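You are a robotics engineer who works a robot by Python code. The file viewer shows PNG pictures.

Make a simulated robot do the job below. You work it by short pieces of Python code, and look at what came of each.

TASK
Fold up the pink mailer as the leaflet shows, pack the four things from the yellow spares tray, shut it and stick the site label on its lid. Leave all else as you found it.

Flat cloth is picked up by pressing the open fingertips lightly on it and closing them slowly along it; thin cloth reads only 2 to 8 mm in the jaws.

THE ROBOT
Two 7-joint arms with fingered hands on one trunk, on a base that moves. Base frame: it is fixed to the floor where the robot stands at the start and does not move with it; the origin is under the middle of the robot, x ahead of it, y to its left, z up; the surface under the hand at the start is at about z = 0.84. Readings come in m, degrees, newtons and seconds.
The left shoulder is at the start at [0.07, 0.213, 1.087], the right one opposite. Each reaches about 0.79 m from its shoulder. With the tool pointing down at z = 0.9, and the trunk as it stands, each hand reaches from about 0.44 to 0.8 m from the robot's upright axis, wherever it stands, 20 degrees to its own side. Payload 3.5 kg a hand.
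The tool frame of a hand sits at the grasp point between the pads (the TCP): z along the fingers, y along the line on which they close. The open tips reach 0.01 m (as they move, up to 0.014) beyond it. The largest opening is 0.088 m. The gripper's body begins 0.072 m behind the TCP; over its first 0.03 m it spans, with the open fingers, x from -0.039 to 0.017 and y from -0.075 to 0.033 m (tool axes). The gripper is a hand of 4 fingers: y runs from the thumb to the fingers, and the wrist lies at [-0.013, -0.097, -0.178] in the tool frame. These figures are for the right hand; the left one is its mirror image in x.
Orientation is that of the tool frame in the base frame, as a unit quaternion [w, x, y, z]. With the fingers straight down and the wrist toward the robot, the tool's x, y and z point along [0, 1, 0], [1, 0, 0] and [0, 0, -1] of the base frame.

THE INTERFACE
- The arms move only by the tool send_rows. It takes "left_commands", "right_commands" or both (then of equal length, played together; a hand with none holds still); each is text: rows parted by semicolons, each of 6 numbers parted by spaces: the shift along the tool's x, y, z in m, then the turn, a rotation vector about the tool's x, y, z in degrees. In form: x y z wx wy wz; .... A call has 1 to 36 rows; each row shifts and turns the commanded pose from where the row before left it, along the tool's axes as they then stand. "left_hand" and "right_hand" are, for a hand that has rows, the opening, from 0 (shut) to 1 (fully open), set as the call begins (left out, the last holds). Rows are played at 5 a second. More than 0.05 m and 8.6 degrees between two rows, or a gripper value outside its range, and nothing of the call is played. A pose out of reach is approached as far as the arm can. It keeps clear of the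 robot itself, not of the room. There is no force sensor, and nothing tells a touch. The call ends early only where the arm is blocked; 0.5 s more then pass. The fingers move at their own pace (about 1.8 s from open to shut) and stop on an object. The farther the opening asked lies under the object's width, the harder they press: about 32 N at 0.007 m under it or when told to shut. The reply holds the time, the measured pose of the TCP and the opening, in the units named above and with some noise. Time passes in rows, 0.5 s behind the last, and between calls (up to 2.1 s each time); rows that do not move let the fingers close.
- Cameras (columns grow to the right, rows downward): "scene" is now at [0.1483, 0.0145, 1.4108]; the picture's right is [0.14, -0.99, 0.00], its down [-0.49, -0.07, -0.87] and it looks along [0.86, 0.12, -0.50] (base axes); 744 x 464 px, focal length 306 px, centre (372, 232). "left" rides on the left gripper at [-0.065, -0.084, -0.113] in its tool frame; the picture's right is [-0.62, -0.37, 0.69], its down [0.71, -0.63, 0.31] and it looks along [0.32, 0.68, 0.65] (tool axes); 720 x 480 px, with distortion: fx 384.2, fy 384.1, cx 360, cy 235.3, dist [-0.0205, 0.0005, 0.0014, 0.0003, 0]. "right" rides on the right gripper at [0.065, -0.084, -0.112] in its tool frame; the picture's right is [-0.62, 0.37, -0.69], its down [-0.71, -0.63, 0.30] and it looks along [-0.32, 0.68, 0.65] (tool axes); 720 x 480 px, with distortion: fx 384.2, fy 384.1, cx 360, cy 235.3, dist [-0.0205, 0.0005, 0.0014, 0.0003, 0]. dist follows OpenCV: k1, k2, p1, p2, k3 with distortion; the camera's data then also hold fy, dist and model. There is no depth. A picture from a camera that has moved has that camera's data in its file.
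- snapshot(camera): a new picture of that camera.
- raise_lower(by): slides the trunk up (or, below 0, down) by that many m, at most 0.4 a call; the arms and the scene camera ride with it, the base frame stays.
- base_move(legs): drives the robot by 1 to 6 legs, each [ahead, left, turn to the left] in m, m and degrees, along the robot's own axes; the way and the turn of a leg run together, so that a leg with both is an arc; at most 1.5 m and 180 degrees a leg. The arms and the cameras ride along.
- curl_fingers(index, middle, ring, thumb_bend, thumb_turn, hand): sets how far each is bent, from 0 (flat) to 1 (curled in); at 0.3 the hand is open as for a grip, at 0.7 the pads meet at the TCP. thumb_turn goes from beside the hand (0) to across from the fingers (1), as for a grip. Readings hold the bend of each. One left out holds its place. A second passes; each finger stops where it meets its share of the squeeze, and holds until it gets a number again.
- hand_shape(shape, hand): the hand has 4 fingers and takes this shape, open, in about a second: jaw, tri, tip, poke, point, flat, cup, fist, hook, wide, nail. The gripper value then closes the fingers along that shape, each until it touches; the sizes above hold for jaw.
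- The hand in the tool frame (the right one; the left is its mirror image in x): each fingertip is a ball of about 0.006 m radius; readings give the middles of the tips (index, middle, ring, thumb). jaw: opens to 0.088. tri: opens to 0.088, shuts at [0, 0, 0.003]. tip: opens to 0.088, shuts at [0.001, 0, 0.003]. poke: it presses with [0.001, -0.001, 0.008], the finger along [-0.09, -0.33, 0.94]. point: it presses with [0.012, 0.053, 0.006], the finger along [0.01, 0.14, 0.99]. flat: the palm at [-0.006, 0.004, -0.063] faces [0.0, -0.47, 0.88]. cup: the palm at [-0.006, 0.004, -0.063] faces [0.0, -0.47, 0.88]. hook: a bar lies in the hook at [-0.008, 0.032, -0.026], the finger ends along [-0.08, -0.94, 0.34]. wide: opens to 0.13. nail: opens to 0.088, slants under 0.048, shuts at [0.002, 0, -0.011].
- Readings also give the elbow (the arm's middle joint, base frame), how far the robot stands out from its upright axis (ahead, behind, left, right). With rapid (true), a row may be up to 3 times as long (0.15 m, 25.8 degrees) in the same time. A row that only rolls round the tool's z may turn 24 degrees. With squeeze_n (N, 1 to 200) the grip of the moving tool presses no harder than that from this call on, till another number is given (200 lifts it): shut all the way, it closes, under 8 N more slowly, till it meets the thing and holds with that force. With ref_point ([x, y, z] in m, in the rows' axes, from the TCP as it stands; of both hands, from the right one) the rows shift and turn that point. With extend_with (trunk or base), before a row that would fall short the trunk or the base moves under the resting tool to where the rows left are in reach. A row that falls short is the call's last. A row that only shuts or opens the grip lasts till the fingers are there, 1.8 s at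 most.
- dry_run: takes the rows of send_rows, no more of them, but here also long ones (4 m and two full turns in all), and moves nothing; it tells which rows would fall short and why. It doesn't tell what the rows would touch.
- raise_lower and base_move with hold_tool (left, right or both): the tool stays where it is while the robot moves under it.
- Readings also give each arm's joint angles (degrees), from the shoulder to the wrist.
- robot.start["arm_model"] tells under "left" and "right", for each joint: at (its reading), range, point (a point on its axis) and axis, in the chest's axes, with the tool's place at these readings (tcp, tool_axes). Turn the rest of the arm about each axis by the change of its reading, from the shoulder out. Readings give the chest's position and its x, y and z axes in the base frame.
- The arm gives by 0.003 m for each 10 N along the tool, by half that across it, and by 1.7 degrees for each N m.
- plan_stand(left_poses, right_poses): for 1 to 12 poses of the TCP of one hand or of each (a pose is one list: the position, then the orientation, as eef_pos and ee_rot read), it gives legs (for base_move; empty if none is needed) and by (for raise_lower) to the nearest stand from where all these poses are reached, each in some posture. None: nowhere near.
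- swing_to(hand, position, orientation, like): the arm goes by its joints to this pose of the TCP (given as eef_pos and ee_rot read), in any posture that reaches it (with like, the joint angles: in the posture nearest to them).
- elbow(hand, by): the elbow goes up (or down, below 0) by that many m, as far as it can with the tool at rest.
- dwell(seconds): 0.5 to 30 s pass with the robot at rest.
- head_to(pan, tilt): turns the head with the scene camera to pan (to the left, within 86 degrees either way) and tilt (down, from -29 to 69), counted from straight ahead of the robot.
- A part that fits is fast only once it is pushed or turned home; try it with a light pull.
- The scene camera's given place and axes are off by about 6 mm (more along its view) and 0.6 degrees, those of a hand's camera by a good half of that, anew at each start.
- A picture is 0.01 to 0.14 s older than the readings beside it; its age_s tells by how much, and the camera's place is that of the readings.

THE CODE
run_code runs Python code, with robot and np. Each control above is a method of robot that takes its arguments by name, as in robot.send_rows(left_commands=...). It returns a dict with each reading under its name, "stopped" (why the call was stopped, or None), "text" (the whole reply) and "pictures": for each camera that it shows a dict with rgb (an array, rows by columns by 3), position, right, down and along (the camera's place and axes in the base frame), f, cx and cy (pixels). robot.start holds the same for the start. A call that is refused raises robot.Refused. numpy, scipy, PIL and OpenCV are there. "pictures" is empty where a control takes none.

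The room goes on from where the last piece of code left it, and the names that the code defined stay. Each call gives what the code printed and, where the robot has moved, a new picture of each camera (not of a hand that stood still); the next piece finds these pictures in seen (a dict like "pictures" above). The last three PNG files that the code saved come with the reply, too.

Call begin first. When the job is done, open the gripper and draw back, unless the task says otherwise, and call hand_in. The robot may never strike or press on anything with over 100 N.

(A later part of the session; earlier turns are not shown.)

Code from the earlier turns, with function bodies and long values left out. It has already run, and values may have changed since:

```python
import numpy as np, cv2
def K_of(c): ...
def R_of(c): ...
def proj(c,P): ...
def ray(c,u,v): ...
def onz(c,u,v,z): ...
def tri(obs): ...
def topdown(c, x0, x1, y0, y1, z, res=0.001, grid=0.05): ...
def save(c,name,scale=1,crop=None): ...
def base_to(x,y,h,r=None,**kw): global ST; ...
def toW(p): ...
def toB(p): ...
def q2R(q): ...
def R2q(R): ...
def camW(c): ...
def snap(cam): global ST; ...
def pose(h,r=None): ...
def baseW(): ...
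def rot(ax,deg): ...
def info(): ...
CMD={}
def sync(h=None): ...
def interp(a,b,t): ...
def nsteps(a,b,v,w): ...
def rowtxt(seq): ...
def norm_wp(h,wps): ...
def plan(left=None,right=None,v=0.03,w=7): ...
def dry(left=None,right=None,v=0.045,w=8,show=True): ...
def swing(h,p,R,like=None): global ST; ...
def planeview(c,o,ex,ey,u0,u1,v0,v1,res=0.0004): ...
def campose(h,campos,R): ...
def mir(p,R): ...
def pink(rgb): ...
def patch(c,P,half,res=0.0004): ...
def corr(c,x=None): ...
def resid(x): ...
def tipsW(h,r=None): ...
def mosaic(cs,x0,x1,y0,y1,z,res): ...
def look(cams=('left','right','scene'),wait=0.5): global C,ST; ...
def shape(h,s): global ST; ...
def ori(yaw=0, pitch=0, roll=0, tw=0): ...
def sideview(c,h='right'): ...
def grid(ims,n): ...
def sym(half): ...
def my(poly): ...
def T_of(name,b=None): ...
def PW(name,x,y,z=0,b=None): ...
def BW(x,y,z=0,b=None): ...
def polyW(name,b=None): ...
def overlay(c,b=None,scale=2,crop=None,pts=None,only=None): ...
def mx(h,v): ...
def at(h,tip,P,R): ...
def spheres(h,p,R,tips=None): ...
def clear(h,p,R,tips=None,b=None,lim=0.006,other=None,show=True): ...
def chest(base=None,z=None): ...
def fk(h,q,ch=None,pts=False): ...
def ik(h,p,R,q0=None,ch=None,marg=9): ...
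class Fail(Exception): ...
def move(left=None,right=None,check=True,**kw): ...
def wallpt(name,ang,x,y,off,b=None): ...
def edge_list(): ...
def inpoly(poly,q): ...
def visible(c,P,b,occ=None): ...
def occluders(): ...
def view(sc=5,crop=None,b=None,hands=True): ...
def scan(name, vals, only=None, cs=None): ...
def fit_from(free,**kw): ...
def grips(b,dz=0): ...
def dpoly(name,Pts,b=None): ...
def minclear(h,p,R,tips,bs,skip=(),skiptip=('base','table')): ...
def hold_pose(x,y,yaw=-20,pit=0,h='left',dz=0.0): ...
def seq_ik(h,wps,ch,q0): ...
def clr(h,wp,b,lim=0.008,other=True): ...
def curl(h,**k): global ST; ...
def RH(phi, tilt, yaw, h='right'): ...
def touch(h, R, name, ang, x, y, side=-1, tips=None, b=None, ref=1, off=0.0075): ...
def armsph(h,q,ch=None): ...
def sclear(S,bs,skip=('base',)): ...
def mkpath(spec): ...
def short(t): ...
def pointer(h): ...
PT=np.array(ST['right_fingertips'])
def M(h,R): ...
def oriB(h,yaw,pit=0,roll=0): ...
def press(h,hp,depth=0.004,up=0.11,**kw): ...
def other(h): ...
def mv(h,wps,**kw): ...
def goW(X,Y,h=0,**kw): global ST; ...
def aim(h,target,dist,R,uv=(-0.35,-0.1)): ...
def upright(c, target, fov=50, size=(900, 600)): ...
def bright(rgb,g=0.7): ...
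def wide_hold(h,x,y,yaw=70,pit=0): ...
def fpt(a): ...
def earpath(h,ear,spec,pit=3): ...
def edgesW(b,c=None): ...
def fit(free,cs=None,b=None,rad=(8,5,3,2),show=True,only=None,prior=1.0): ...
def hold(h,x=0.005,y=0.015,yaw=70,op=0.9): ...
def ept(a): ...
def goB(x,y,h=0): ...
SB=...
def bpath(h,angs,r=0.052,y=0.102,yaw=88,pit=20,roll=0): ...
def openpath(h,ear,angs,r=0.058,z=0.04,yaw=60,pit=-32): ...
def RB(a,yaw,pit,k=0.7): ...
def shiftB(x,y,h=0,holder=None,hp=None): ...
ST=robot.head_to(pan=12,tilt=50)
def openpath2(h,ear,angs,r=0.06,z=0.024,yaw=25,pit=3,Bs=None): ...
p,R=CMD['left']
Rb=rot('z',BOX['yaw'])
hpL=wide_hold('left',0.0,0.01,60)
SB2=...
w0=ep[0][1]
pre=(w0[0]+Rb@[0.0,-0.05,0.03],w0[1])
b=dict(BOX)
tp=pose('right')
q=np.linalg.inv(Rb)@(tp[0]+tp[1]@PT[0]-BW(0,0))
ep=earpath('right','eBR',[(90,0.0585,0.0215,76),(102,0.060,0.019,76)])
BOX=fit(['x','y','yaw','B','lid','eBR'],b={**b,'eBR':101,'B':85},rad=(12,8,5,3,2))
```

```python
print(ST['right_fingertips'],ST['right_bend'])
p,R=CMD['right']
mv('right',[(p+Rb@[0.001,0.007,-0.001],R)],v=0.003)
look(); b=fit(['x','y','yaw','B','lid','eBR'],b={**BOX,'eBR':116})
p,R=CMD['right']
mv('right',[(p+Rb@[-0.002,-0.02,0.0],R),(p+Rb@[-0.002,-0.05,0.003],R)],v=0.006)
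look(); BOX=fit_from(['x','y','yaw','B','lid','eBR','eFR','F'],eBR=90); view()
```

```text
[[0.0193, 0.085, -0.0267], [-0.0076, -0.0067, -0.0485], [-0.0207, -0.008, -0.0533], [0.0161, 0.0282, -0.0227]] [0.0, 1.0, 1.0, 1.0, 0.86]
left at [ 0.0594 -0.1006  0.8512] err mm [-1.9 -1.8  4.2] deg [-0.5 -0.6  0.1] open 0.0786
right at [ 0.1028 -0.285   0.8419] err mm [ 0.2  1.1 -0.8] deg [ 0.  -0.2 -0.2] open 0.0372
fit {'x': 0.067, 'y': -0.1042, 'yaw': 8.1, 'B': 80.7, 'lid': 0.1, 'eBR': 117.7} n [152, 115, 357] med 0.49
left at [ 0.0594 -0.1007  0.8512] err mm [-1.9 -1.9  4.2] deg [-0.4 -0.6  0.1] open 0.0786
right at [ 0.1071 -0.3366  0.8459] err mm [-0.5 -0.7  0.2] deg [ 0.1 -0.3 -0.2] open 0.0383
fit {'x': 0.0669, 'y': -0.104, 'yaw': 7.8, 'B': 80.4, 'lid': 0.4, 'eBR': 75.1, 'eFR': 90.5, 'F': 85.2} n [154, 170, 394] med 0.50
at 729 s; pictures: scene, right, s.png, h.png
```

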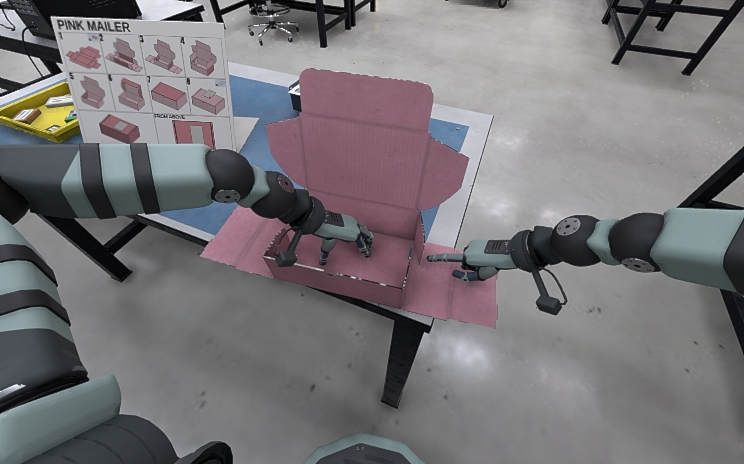

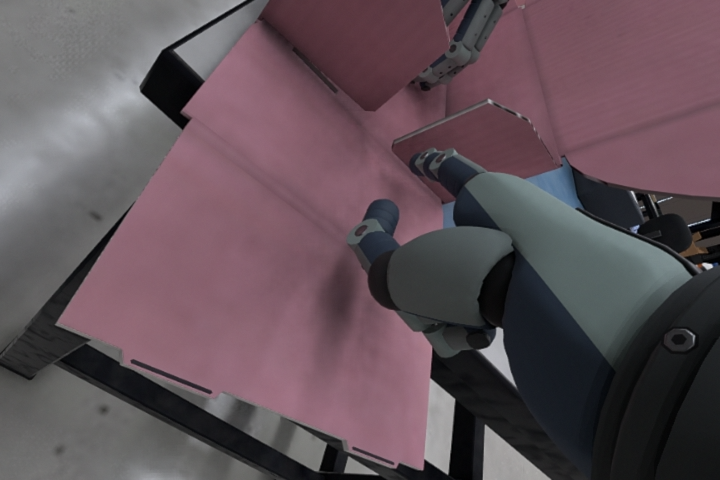

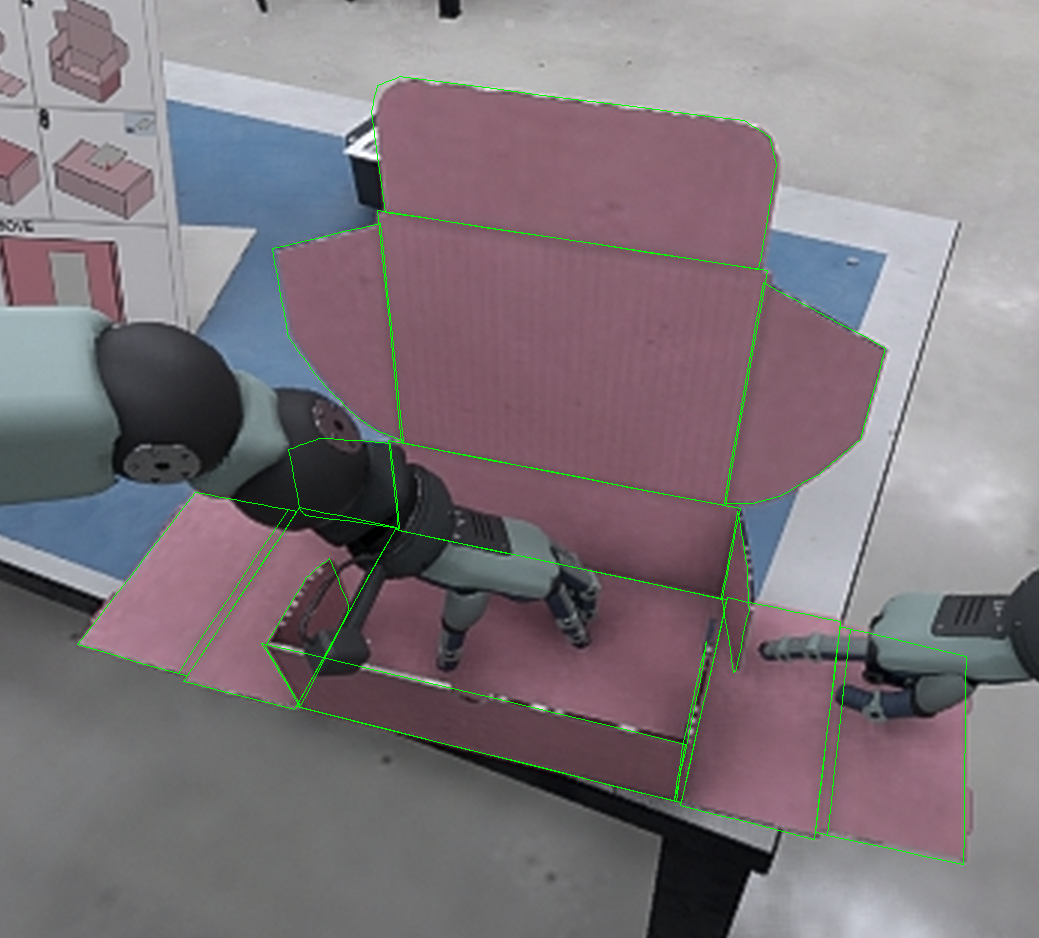

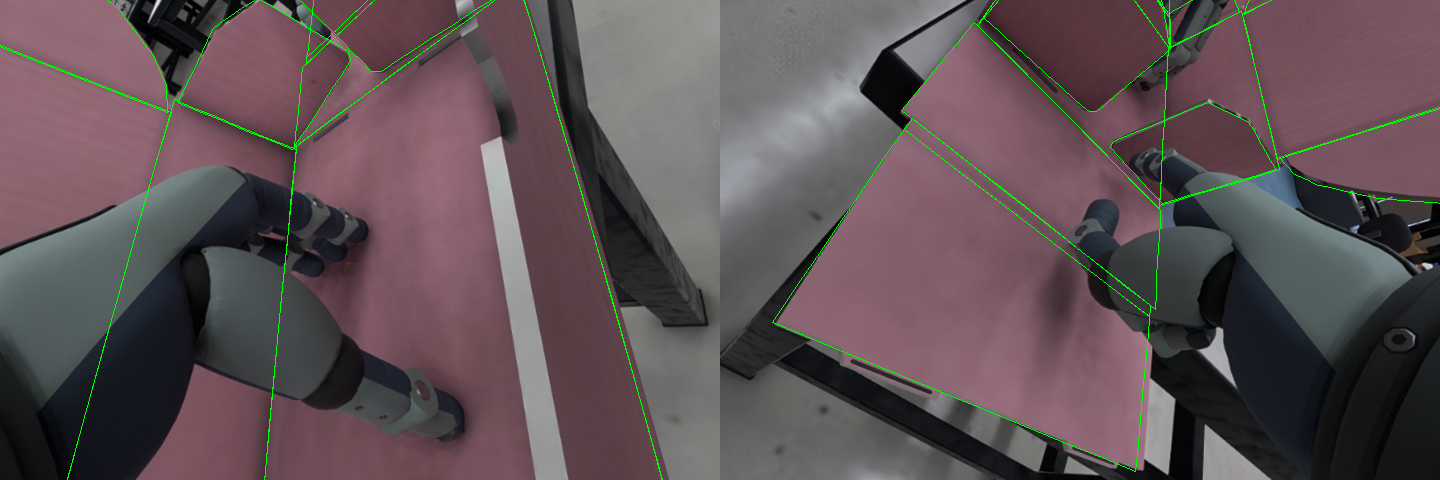

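```python
p,R=CMD['right']
mv('right',[(p+Rb@[0.0,-0.06,0.04],R)],quiet=True)
shape('right','jaw'); move(right=(CMD['right'][0],None),rh=0.43,hold=6,quiet=True)
print(ST['right_fingertips'],ST['right_opening'])
def RC(h,a,tilt):
    y=np.array([np.cos(np.radians(a)),np.sin(np.radians(a)),0]); z=np.array([-y[1],y[0],0])*np.cos(np.radians(tilt))+np.array([0,0,-np.sin(np.radians(tilt))])
    R=np.stack([np.cross(y,z),y,z],1)
    if h=='left': R=np.diag([1,-1,1.])@R@np.diag([-1,1,1.])
    return rot('z',BOX['yaw'])@R
def cpose(h,xf,yt,z,a=22,tilt=15):
    # finger tips (middle) at box x=xf ; thumb tip at |y|=yt, height z
    R=RC(h,a,tilt); t=np.array(ST[h+'_fingertips']); Rl=rot('z',-BOX['yaw'])@R; sg=1 if h=='left' else -1
    f=(t[:3]@Rl.T); th=Rl@t[3]
    p=np.array([xf-f[:,0].min(),sg*yt-th[1],z-th[2]])
    return BW(*p),R
for xf,yt,Bv,e in [(0.100,0.165,80,75),(0.098,0.142,80,75),(0.090,0.125,87,92),(0.087,0.110,90,115),(0.087,0.096,90,133)]:
    w=cpose('right',xf,yt,0.045); T=(w[0]+np.array(ST['right_fingertips'])@w[1].T-BW(0,0))@Rb
    print(xf,yt,T.round(3).tolist(),clr('right',w,{**BOX,'B':Bv,'eBR':e}), [round(e,1) for q,e in seq_ik('right',[w],chest(),ST['right_joint angles'])])
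```

```text
left at [ 0.0595 -0.1007  0.8511] err mm [-1.8 -1.9  4.1] deg [-0.5 -0.6  0.1] open 0.0785
[[0.0049, 0.0251, 0.0029], [-0.0086, 0.0253, 0.0027], [-0.0231, 0.0248, 0.0001], [0.0002, -0.0247, 0.0017]] 0.0381
0.1 0.165 [[0.1, -0.144, 0.049], [0.101, -0.148, 0.036], [0.103, -0.154, 0.023], [0.054, -0.165, 0.045]] {} [np.float64(0.0)]
0.098 0.142 [[0.098, -0.121, 0.049], [0.099, -0.125, 0.036], [0.101, -0.131, 0.023], [0.052, -0.142, 0.045]] {'f0/B': 4, 'f1/B': 8, 'f0/eBR': 4, 'thumb/eBR': 6} [np.float64(0.0)]
0.09 0.125 [[0.09, -0.104, 0.049], [0.091, -0.108, 0.036], [0.093, -0.114, 0.023], [0.044, -0.125, 0.045]] {'f0/B': 2, 'f1/B': 4, 'f2/B': 7, 'f2/eBR': 8, 'thumb/eBR': -1} [np.float64(0.0)]
0.087 0.11 [[0.087, -0.089, 0.049], [0.088, -0.093, 0.036], [0.09, -0.099, 0.023], [0.041, -0.11, 0.045]] {'f0/B': 1, 'f1/B': 3, 'f2/B': 5, 'thumb/eBR': -1} [np.float64(0.0)]
0.087 0.096 [[0.087, -0.075, 0.049], [0.088, -0.079, 0.036], [0.09, -0.085, 0.023], [0.041, -0.096, 0.045]] {'f0/B': 1, 'f1/B': 3, 'f2/B': 5, 'thumb/eBR': 0} [np.float64(0.0)]
at 735 s; pictures: scene, right
```

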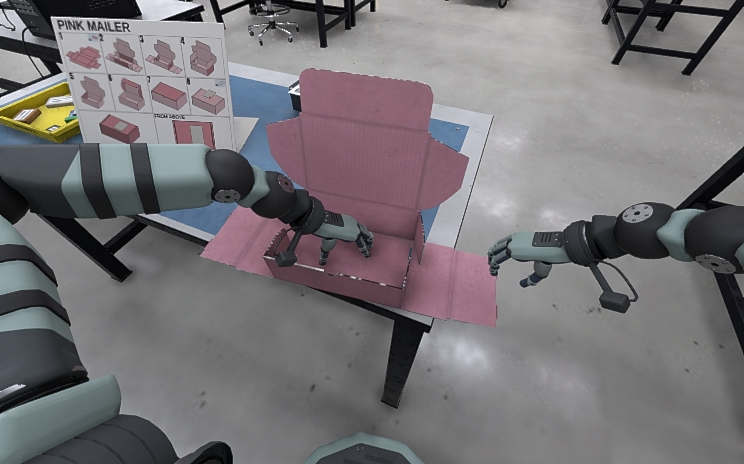

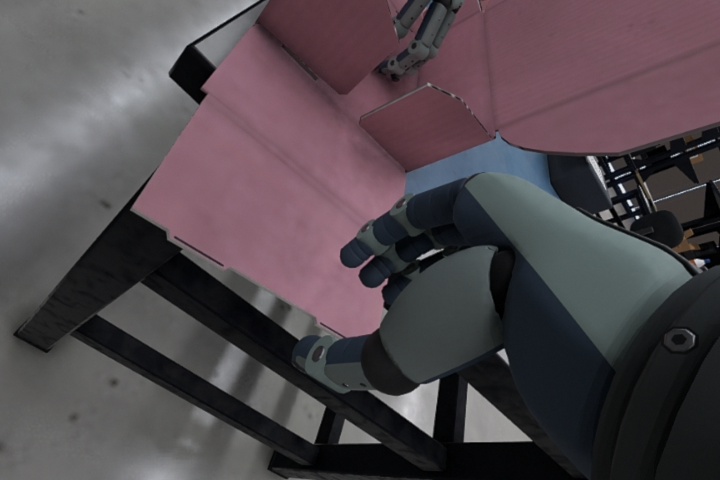

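```python
ws=[cpose('right',xf,yt,0.047) for xf,yt in [(0.100,0.20),(0.100,0.165),(0.097,0.142),(0.089,0.125),(0.0862,0.110),(0.0862,0.099)]]
mv('right',[(ws[0][0]+[0,0,0.01],ws[0][1]),ws[1]],quiet=True)
mv('right',ws[2:5],v=0.006)
look(); b=fit(['x','y','yaw','B','lid','eBR'],b={**BOX,'eBR':114,'B':88},rad=(12,8,5,3,2))
mv('right',ws[5:],v=0.004)
look(); b=fit(['x','y','yaw','B','lid','eBR'],b={**b,'eBR':128},rad=(12,8,5,3,2)); view(b=b); print(ST['right_fingertips'])
```

```text
left at [ 0.0597 -0.1006  0.8511] err mm [-1.6 -1.8  4.1] deg [-0.4 -0.7 -0. ] open 0.0786
left at [ 0.0596 -0.1005  0.8512] err mm [-1.8 -1.7  4.2] deg [-0.4 -0.7  0.1] open 0.0792
right at [ 0.1452 -0.1965  0.8907] err mm [ 0.6  0.  -1.1] deg [ 0.2 -0.2  0.2] open 0.039
fit {'x': 0.0671, 'y': -0.1052, 'yaw': 7.9, 'B': 88.8, 'lid': -1.0, 'eBR': 115.3} n [155, 172, 377] med 0.48
left at [ 0.0595 -0.1005  0.8512] err mm [-1.9 -1.7  4.2] deg [-0.4 -0.7  0.1] open 0.0792
right at [ 0.1437 -0.1861  0.8913] err mm [ 0.6 -0.5 -0.5] deg [ 0.2 -0.2  0.2] open 0.0385
fit {'x': 0.0671, 'y': -0.1053, 'yaw': 8.0, 'B': 90.0, 'lid': -1.5, 'eBR': 127.7} n [170, 171, 369] med 0.50
[[0.0049, 0.0251, 0.0029], [-0.0086, 0.0253, 0.0027], [-0.0231, 0.0248, 0.0001], [0.0, -0.0251, 0.0018]]
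at 743 s; pictures: scene, right, s.png, h.png
```

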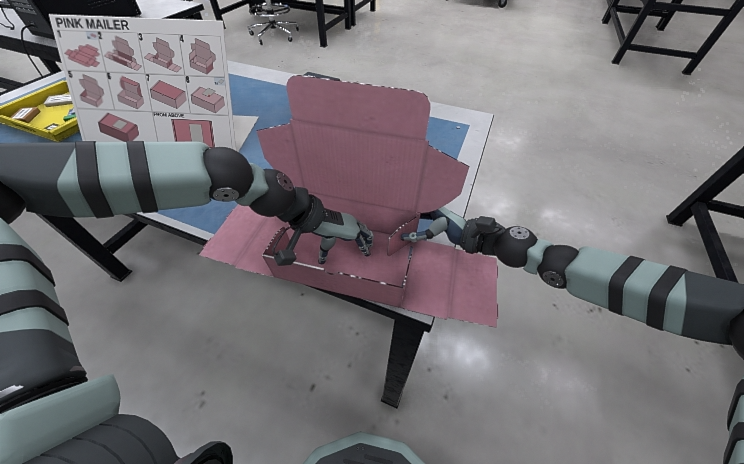

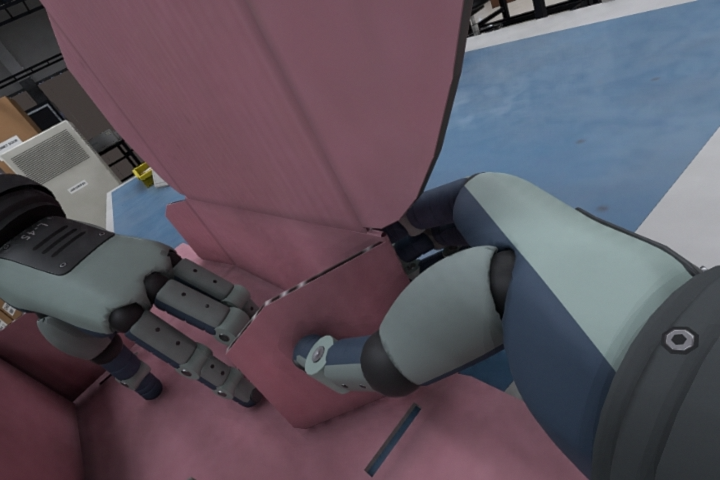

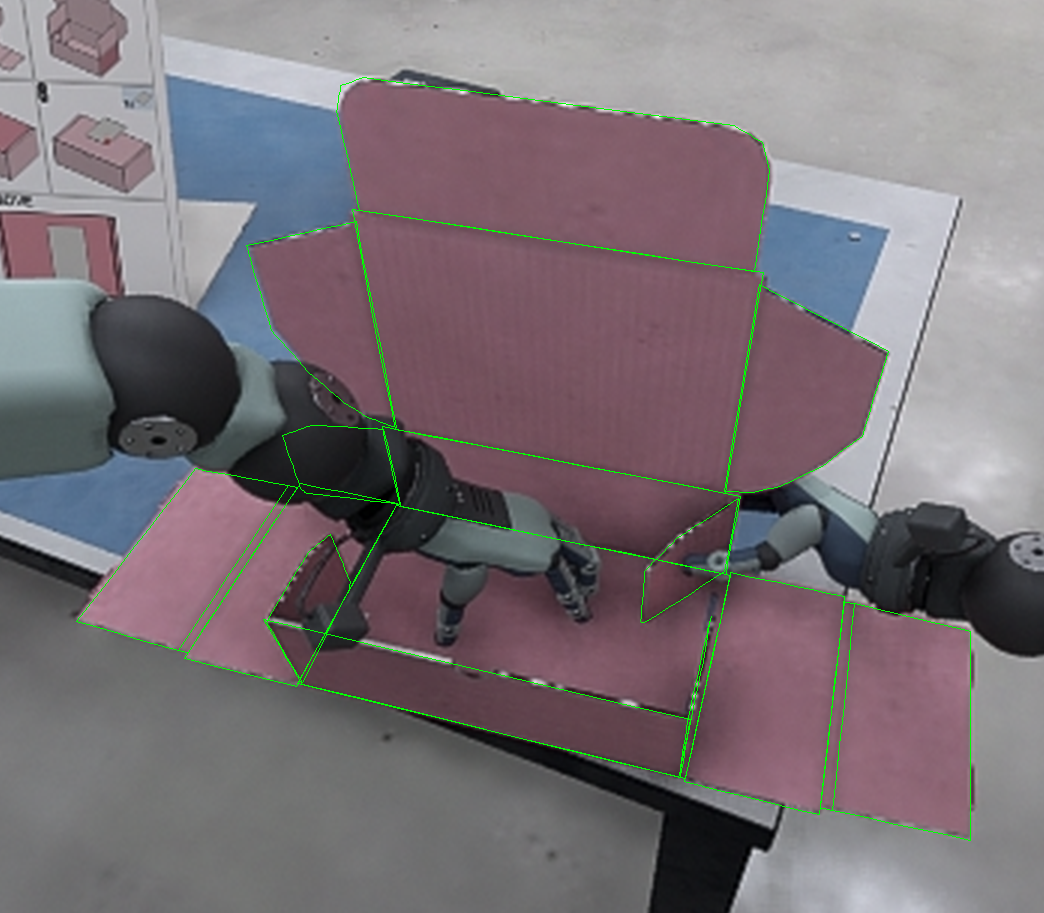

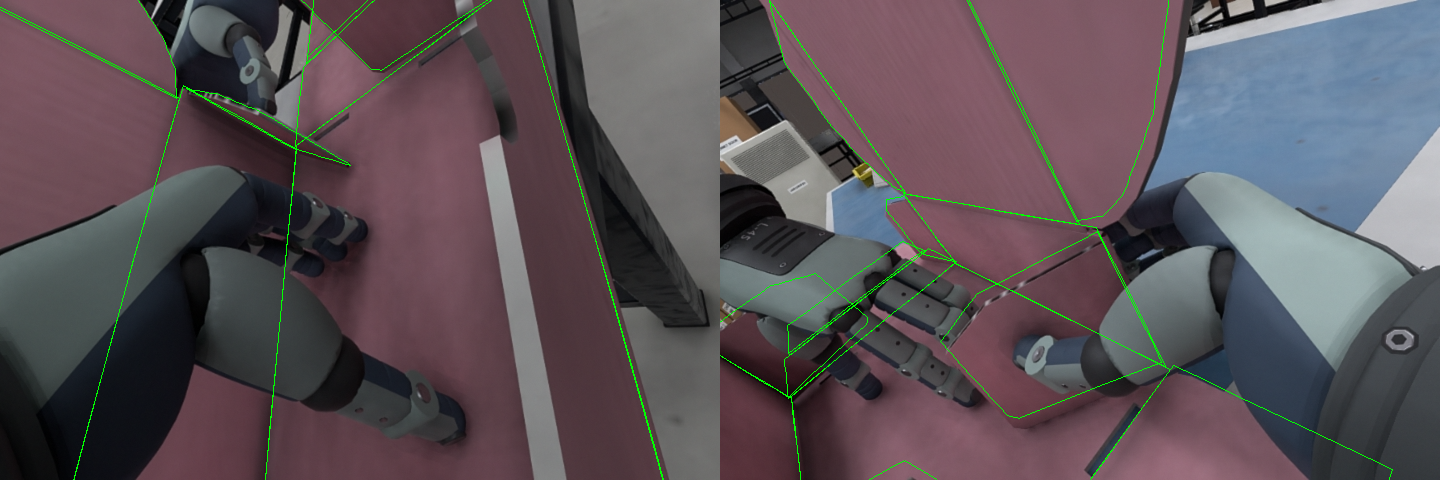

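```python
out=[cpose('right',xf,yt,0.047) for xf,yt in [(0.0862,0.136),(0.092,0.138),(0.102,0.142),(0.102,0.19)]]
mv('right',out[:1],v=0.005,quiet=True)
look(); b=fit(['x','y','yaw','B','lid','eBR'],b={**b,'eBR':88},rad=(12,8,5,3,2))
mv('right',out[1:3],v=0.002,quiet=True); mv('right',out[3:],v=0.012,quiet=True)
look(); BOX=fit(['x','y','yaw','B','lid','eBR'],b={**b,'B':85},rad=(12,8,5,3,2)); view()
```

```text
left at [ 0.0595 -0.1004  0.8512] err mm [-1.9 -1.6  4.2] deg [-0.4 -0.7  0.1] open 0.0794
fit {'x': 0.0673, 'y': -0.1058, 'yaw': 8.0, 'B': 90.1, 'lid': -0.6, 'eBR': 90.0} n [153, 214, 352] med 0.50
left at [ 0.0595 -0.1004  0.8512] err mm [-1.9 -1.6  4.2] deg [-0.4 -0.7  0.1] open 0.0794
left at [ 0.0595 -0.1005  0.8512] err mm [-1.9 -1.7  4.2] deg [-0.4 -0.7  0.1] open 0.0794
fit {'x': 0.0673, 'y': -0.1058, 'yaw': 8.1, 'B': 89.8, 'lid': -0.1, 'eBR': 89.8} n [160, 218, 369] med 0.52
at 751 s; pictures: scene, right, s.png, h.png
```

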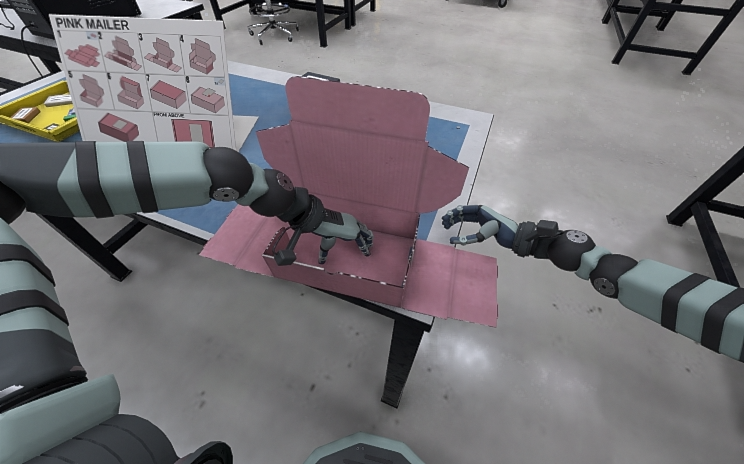

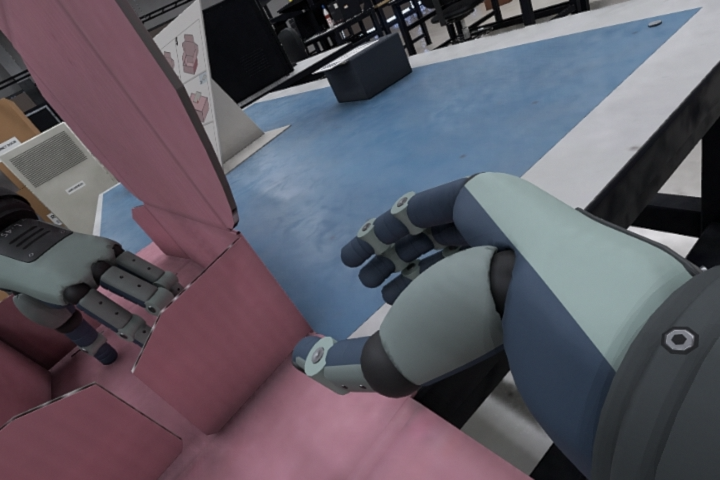

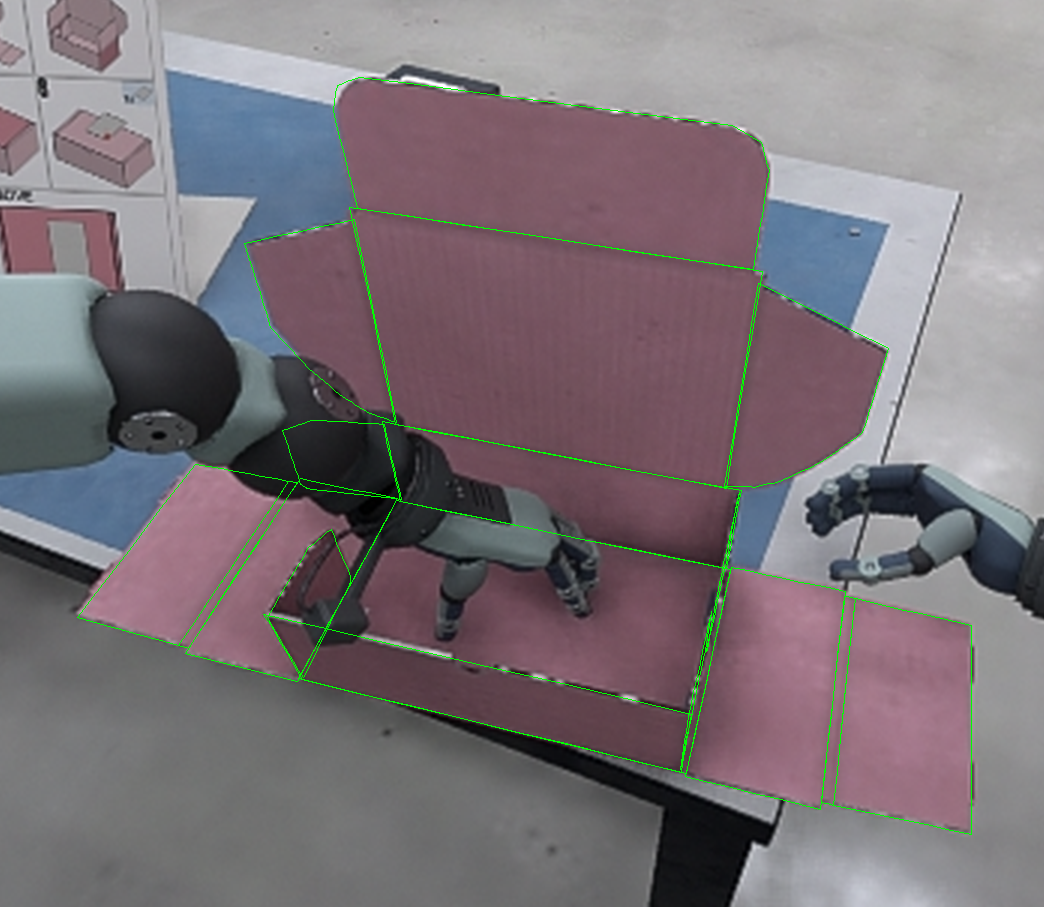

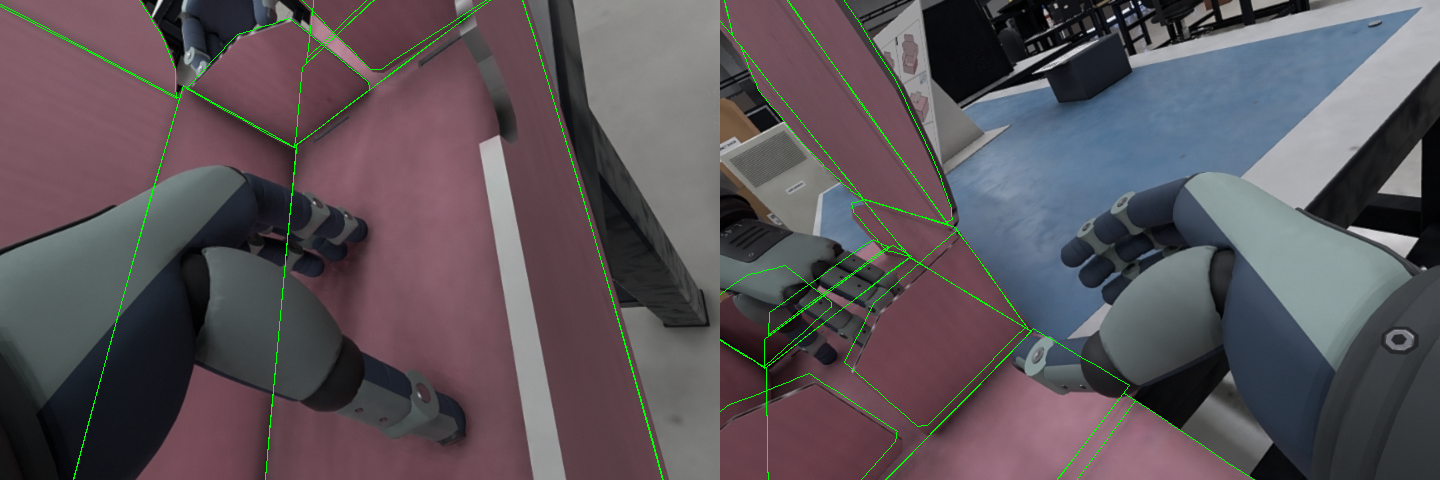

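```python
p,R=CMD['right']
mv('right',[(p+Rb@[-0.03,-0.03,0.06],R),(BW(-0.04,-0.24,0.15),oriB('right',60,0))],quiet=True,rh=0.9)
p,R=CMD['left']; move(left=(p+[0,0,0.02],R),v=0.01,quiet=True); move(left=(p+[0,0,0.14],R),quiet=True)
move(left=(BW(-0.04,0.03,0.15),oriB('left',60,0)),lh=0.43,quiet=True)
goB(-0.47,0.10)
ST=robot.head_to(pan=-10,tilt=50)
look(); BOX=fit(['x','y','yaw'],rad=(14,10,6,3,2)); BOX=fit(['x','y','yaw','B','lid','F','eBL','eBR','eFL','eFR']); view(); info()
```

```text
left at [ 0.0594 -0.1005  0.8512] err mm [-2.  -1.7  4.2] deg [-0.5 -0.7  0.1] open 0.0794
base None [0.7022, 0.9656, -89.6]
baseW [-0.4095 -0.0734  8.1   ]
fit {'x': 0.0661, 'y': -0.1058, 'yaw': 8.0} n [357, 334, 469] med 0.46
fit {'x': 0.0656, 'y': -0.1055, 'yaw': 7.9, 'B': 88.5, 'lid': 1.3, 'F': 85.8, 'eBL': 7.7, 'eBR': 89.3, 'eFL': 90.5, 'eFR': 89.5} n [360, 325, 468] med 0.46
t 763.0 base [-0.4095 -0.0734  8.1   ] chest z 1.0489 stopped None
left [-0.0104  0.1429  0.9932] x [ 0.82  0.58 -0.  ] y [ 0.58 -0.82 -0.  ] z [-0.  0. -1.] open 0.0379 jaw J [146.6, 54.5, 56.4, 118.4, 46.1, -30.8, -74.2] elb [-0.29  0.39  1.2 ]
right [ 0.0148 -0.124   0.9933] x [-0.91  0.42 -0.01] y [0.42 0.91 0.  ] z [ 0.01  0.   -1.  ] open 0.078 jaw J [156.9, 43.2, 44.0, 125.0, 30.2, -23.8, -55.8] elb [-0.18 -0.44  1.25]
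at 763 s; pictures: scene, right, left, s.png, h.png
```

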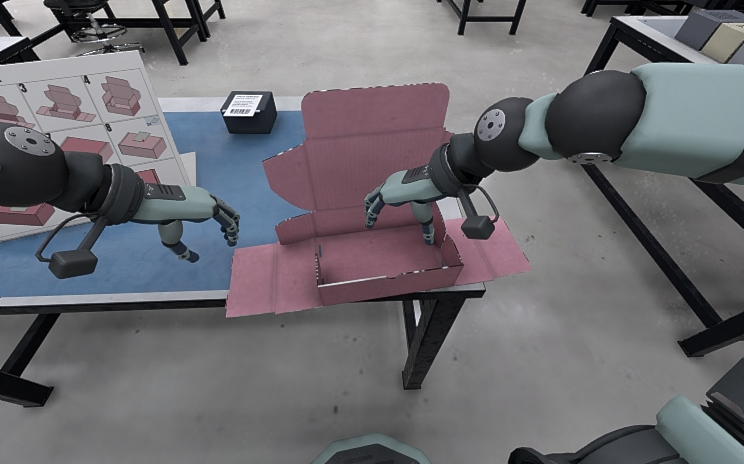

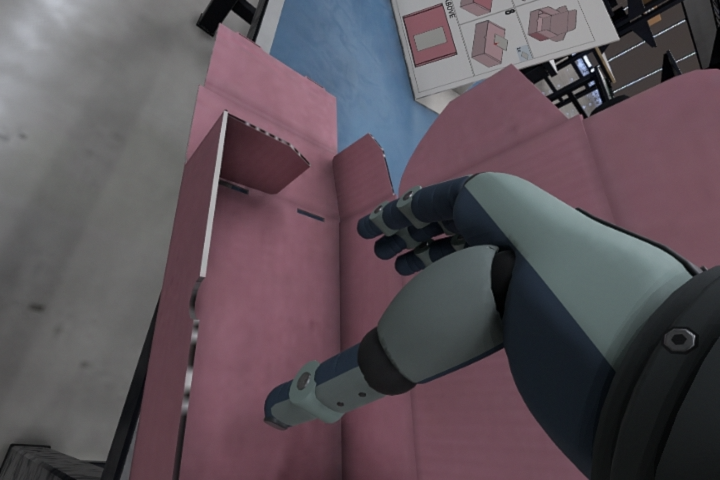

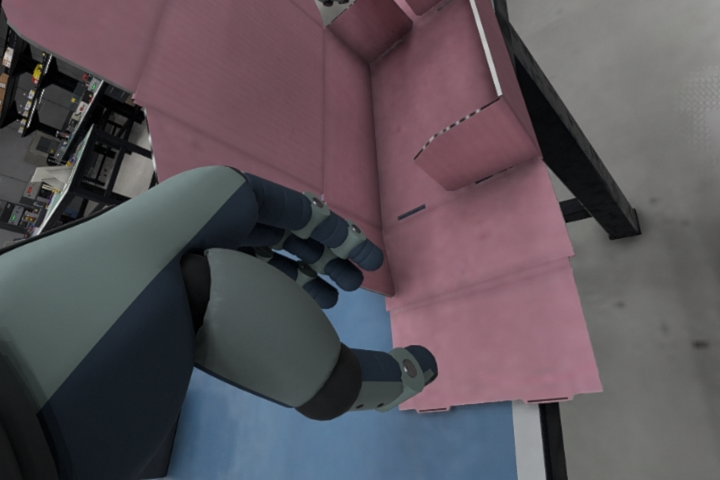

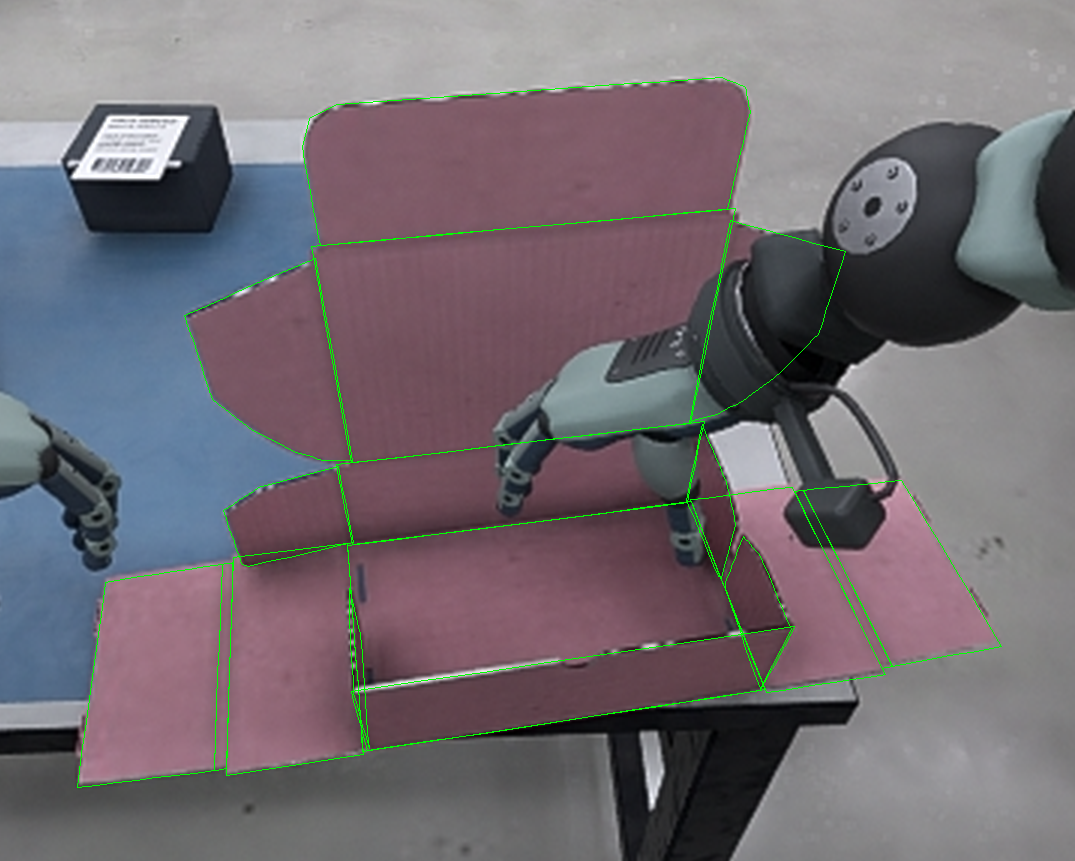

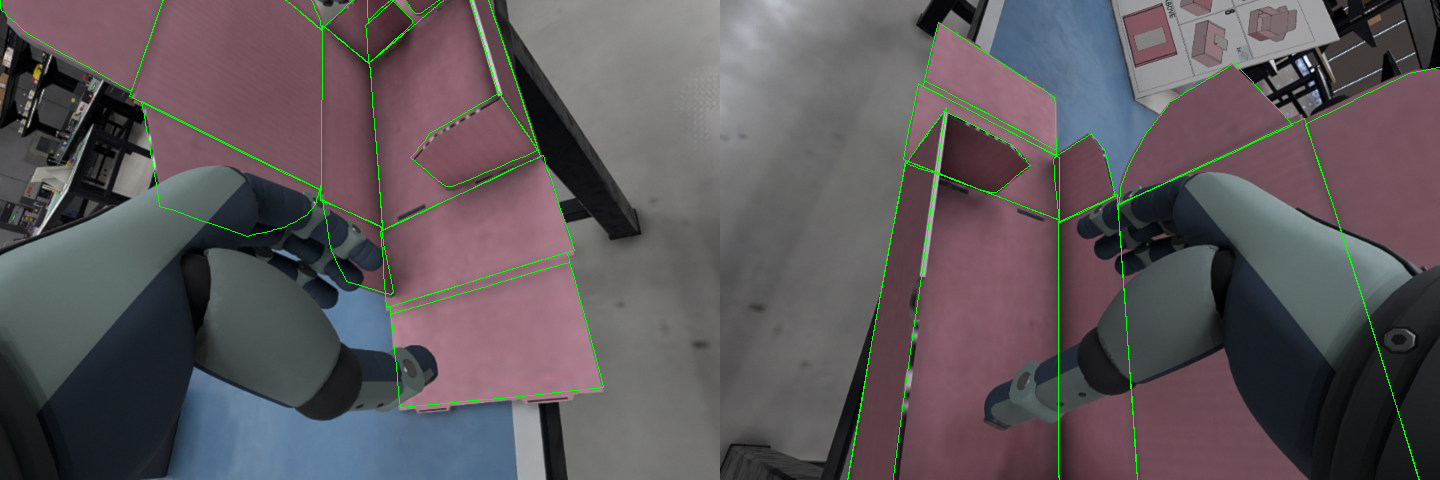

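```python
Rb=rot('z',BOX['yaw']); BOX['B']=89.5; BOX['lid']=0.3
hold('right',0.0,-0.005,60)
def earsweep(h,ear,spec):
    sg=1 if h=='left' else -1
    return [(a,touch(h,RC(h,aa,15),ear,a,0.0785+z,sg*(0.1195+r),ref=0)) for a,r,z,aa in spec]
es=earsweep('left','eBL',[(-10,0.056,0.048,22),(8,0.056,0.048,22),(30,0.054,0.048,22),(55,0.052,0.048,25),(80,0.050,0.048,30),(104,0.050,0.048,35)])
for a,w in es: print(a,((w[0]+np.array(ST['left_fingertips'])@w[1].T-BW(0,0))@Rb)[[0,3]].round(3).tolist(),clr('left',w,{**BOX,'eBL':max(a,7.5)}))
pre=(es[0][1][0]+Rb@[0,0.05,0.0],es[0][1][1]); pre0=(pre[0]+Rb@[-0.03,0.02,0.05],pre[1])
r=dry([pre0,pre]+[w for a,w in es],None,show=False); print(short(r['text']))
for w in (pre0,pre): 
    q,e=ik('left',*w); print(q.round(),e,fk('left',q,pts=True)[2][[3,5]].round(3))
```

```text
right at [ 0.0609 -0.1069  0.8521] err mm [-0.8  1.7  5.1] deg [ 0.5 -0.5 -0.2] open 0.077
-10 [[0.096, 0.173, 0.048], [0.05, 0.195, 0.043]] {}
8 [[0.079, 0.176, 0.048], [0.032, 0.198, 0.043]] {'f0/eBL': 1, 'f1/eBL': 3, 'f2/eBL': 6}
30 [[0.058, 0.17, 0.048], [0.012, 0.192, 0.043]] {'f0/eBL': 0, 'f1/eBL': 4}
55 [[0.041, 0.155, 0.048], [-0.004, 0.18, 0.043]] {'f0/eBL': 0, 'f1/eBL': 5}
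80 [[0.031, 0.136, 0.048], [-0.012, 0.164, 0.043]] {'f0/eBL': 0, 'f1/eBL': 6}
104 [[0.029, 0.115, 0.048], [-0.012, 0.146, 0.043]] {'f0/eBL': 0, 'f1/eBL': 4, 'f2/eBL': 7}
every row is in reach
[ 93.  64.  73.  93.   1. -44. -20.] 0.004978619498764028 [[-0.253  0.421  1.049]
 [ 0.022  0.349  0.972]]
[ 80.  56.  82.  83.   4. -45. -27.] 0.005107666219301653 [[-0.218  0.4    1.013]
 [ 0.055  0.333  0.922]]
at 767 s; pictures: scene, right
```

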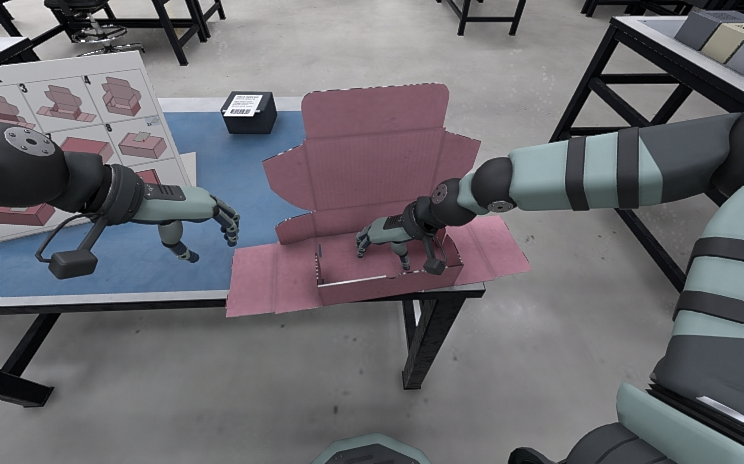

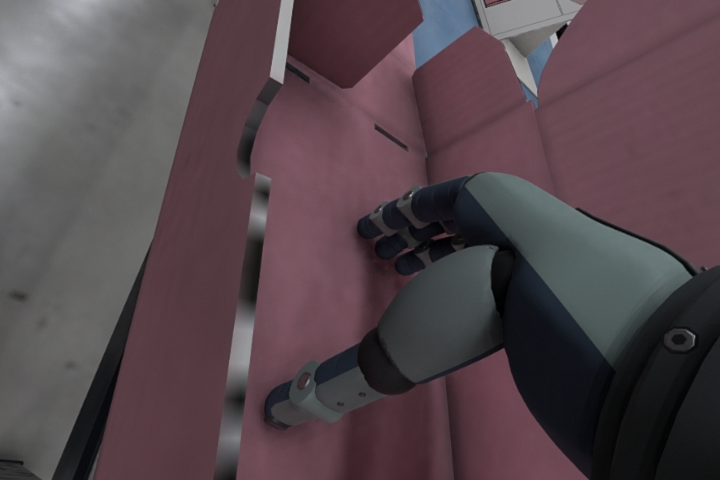

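```python
mv('left',[pre0,pre],quiet=True)
mv('left',[es[0][1]],v=0.015,quiet=True)
mv('left',[w for a,w in es[1:]],v=0.007)
look(); b=fit(['x','y','yaw','B','lid','eBL'],b={**BOX,'eBL':103},rad=(12,8,5,3,2))
p,R=CMD['left']
mv('left',[(p+Rb@[0.0,0.04,0],R),(p+Rb@[0.01,0.075,0],R)],v=0.008,quiet=True)
look(); BOX=b; BOX['eBL']=scan('eBL',np.arange(45,95,2.)); BOX=fit(['x','y','yaw','B','lid','eBL']); view()
```

```text
right at [ 0.0613 -0.1071  0.8522] err mm [-0.4  1.5  5.2] deg [ 0.6 -0.6 -0.3] open 0.0764
right at [ 0.0609 -0.1074  0.8522] err mm [-0.7  1.2  5.2] deg [ 0.6 -0.6 -0.3] open 0.0722
left at [0.0587 0.027  0.8906] err mm [ 1.  -1.   2.2] deg [-0.1  0.1  0.3] open 0.0386
right at [ 0.062  -0.1084  0.8518] err mm [0.3 0.2 4.8] deg [ 0.6 -0.6 -0.3] open 0.0764
fit {'x': 0.0657, 'y': -0.1051, 'yaw': 7.8, 'B': 90.2, 'lid': 0.5, 'eBL': 106.5} n [198, 151, 404] med 0.48
right at [ 0.062 -0.108  0.852] err mm [0.4 0.6 5. ] deg [ 0.6 -0.6 -0.3] open 0.0725
fit {'x': 0.0668, 'y': -0.1048, 'yaw': 7.9, 'B': 89.9, 'lid': 0.8, 'eBL': 63.7} n [245, 169, 432] med 0.53
at 783 s; pictures: scene, right, left, s.png, h.png
```

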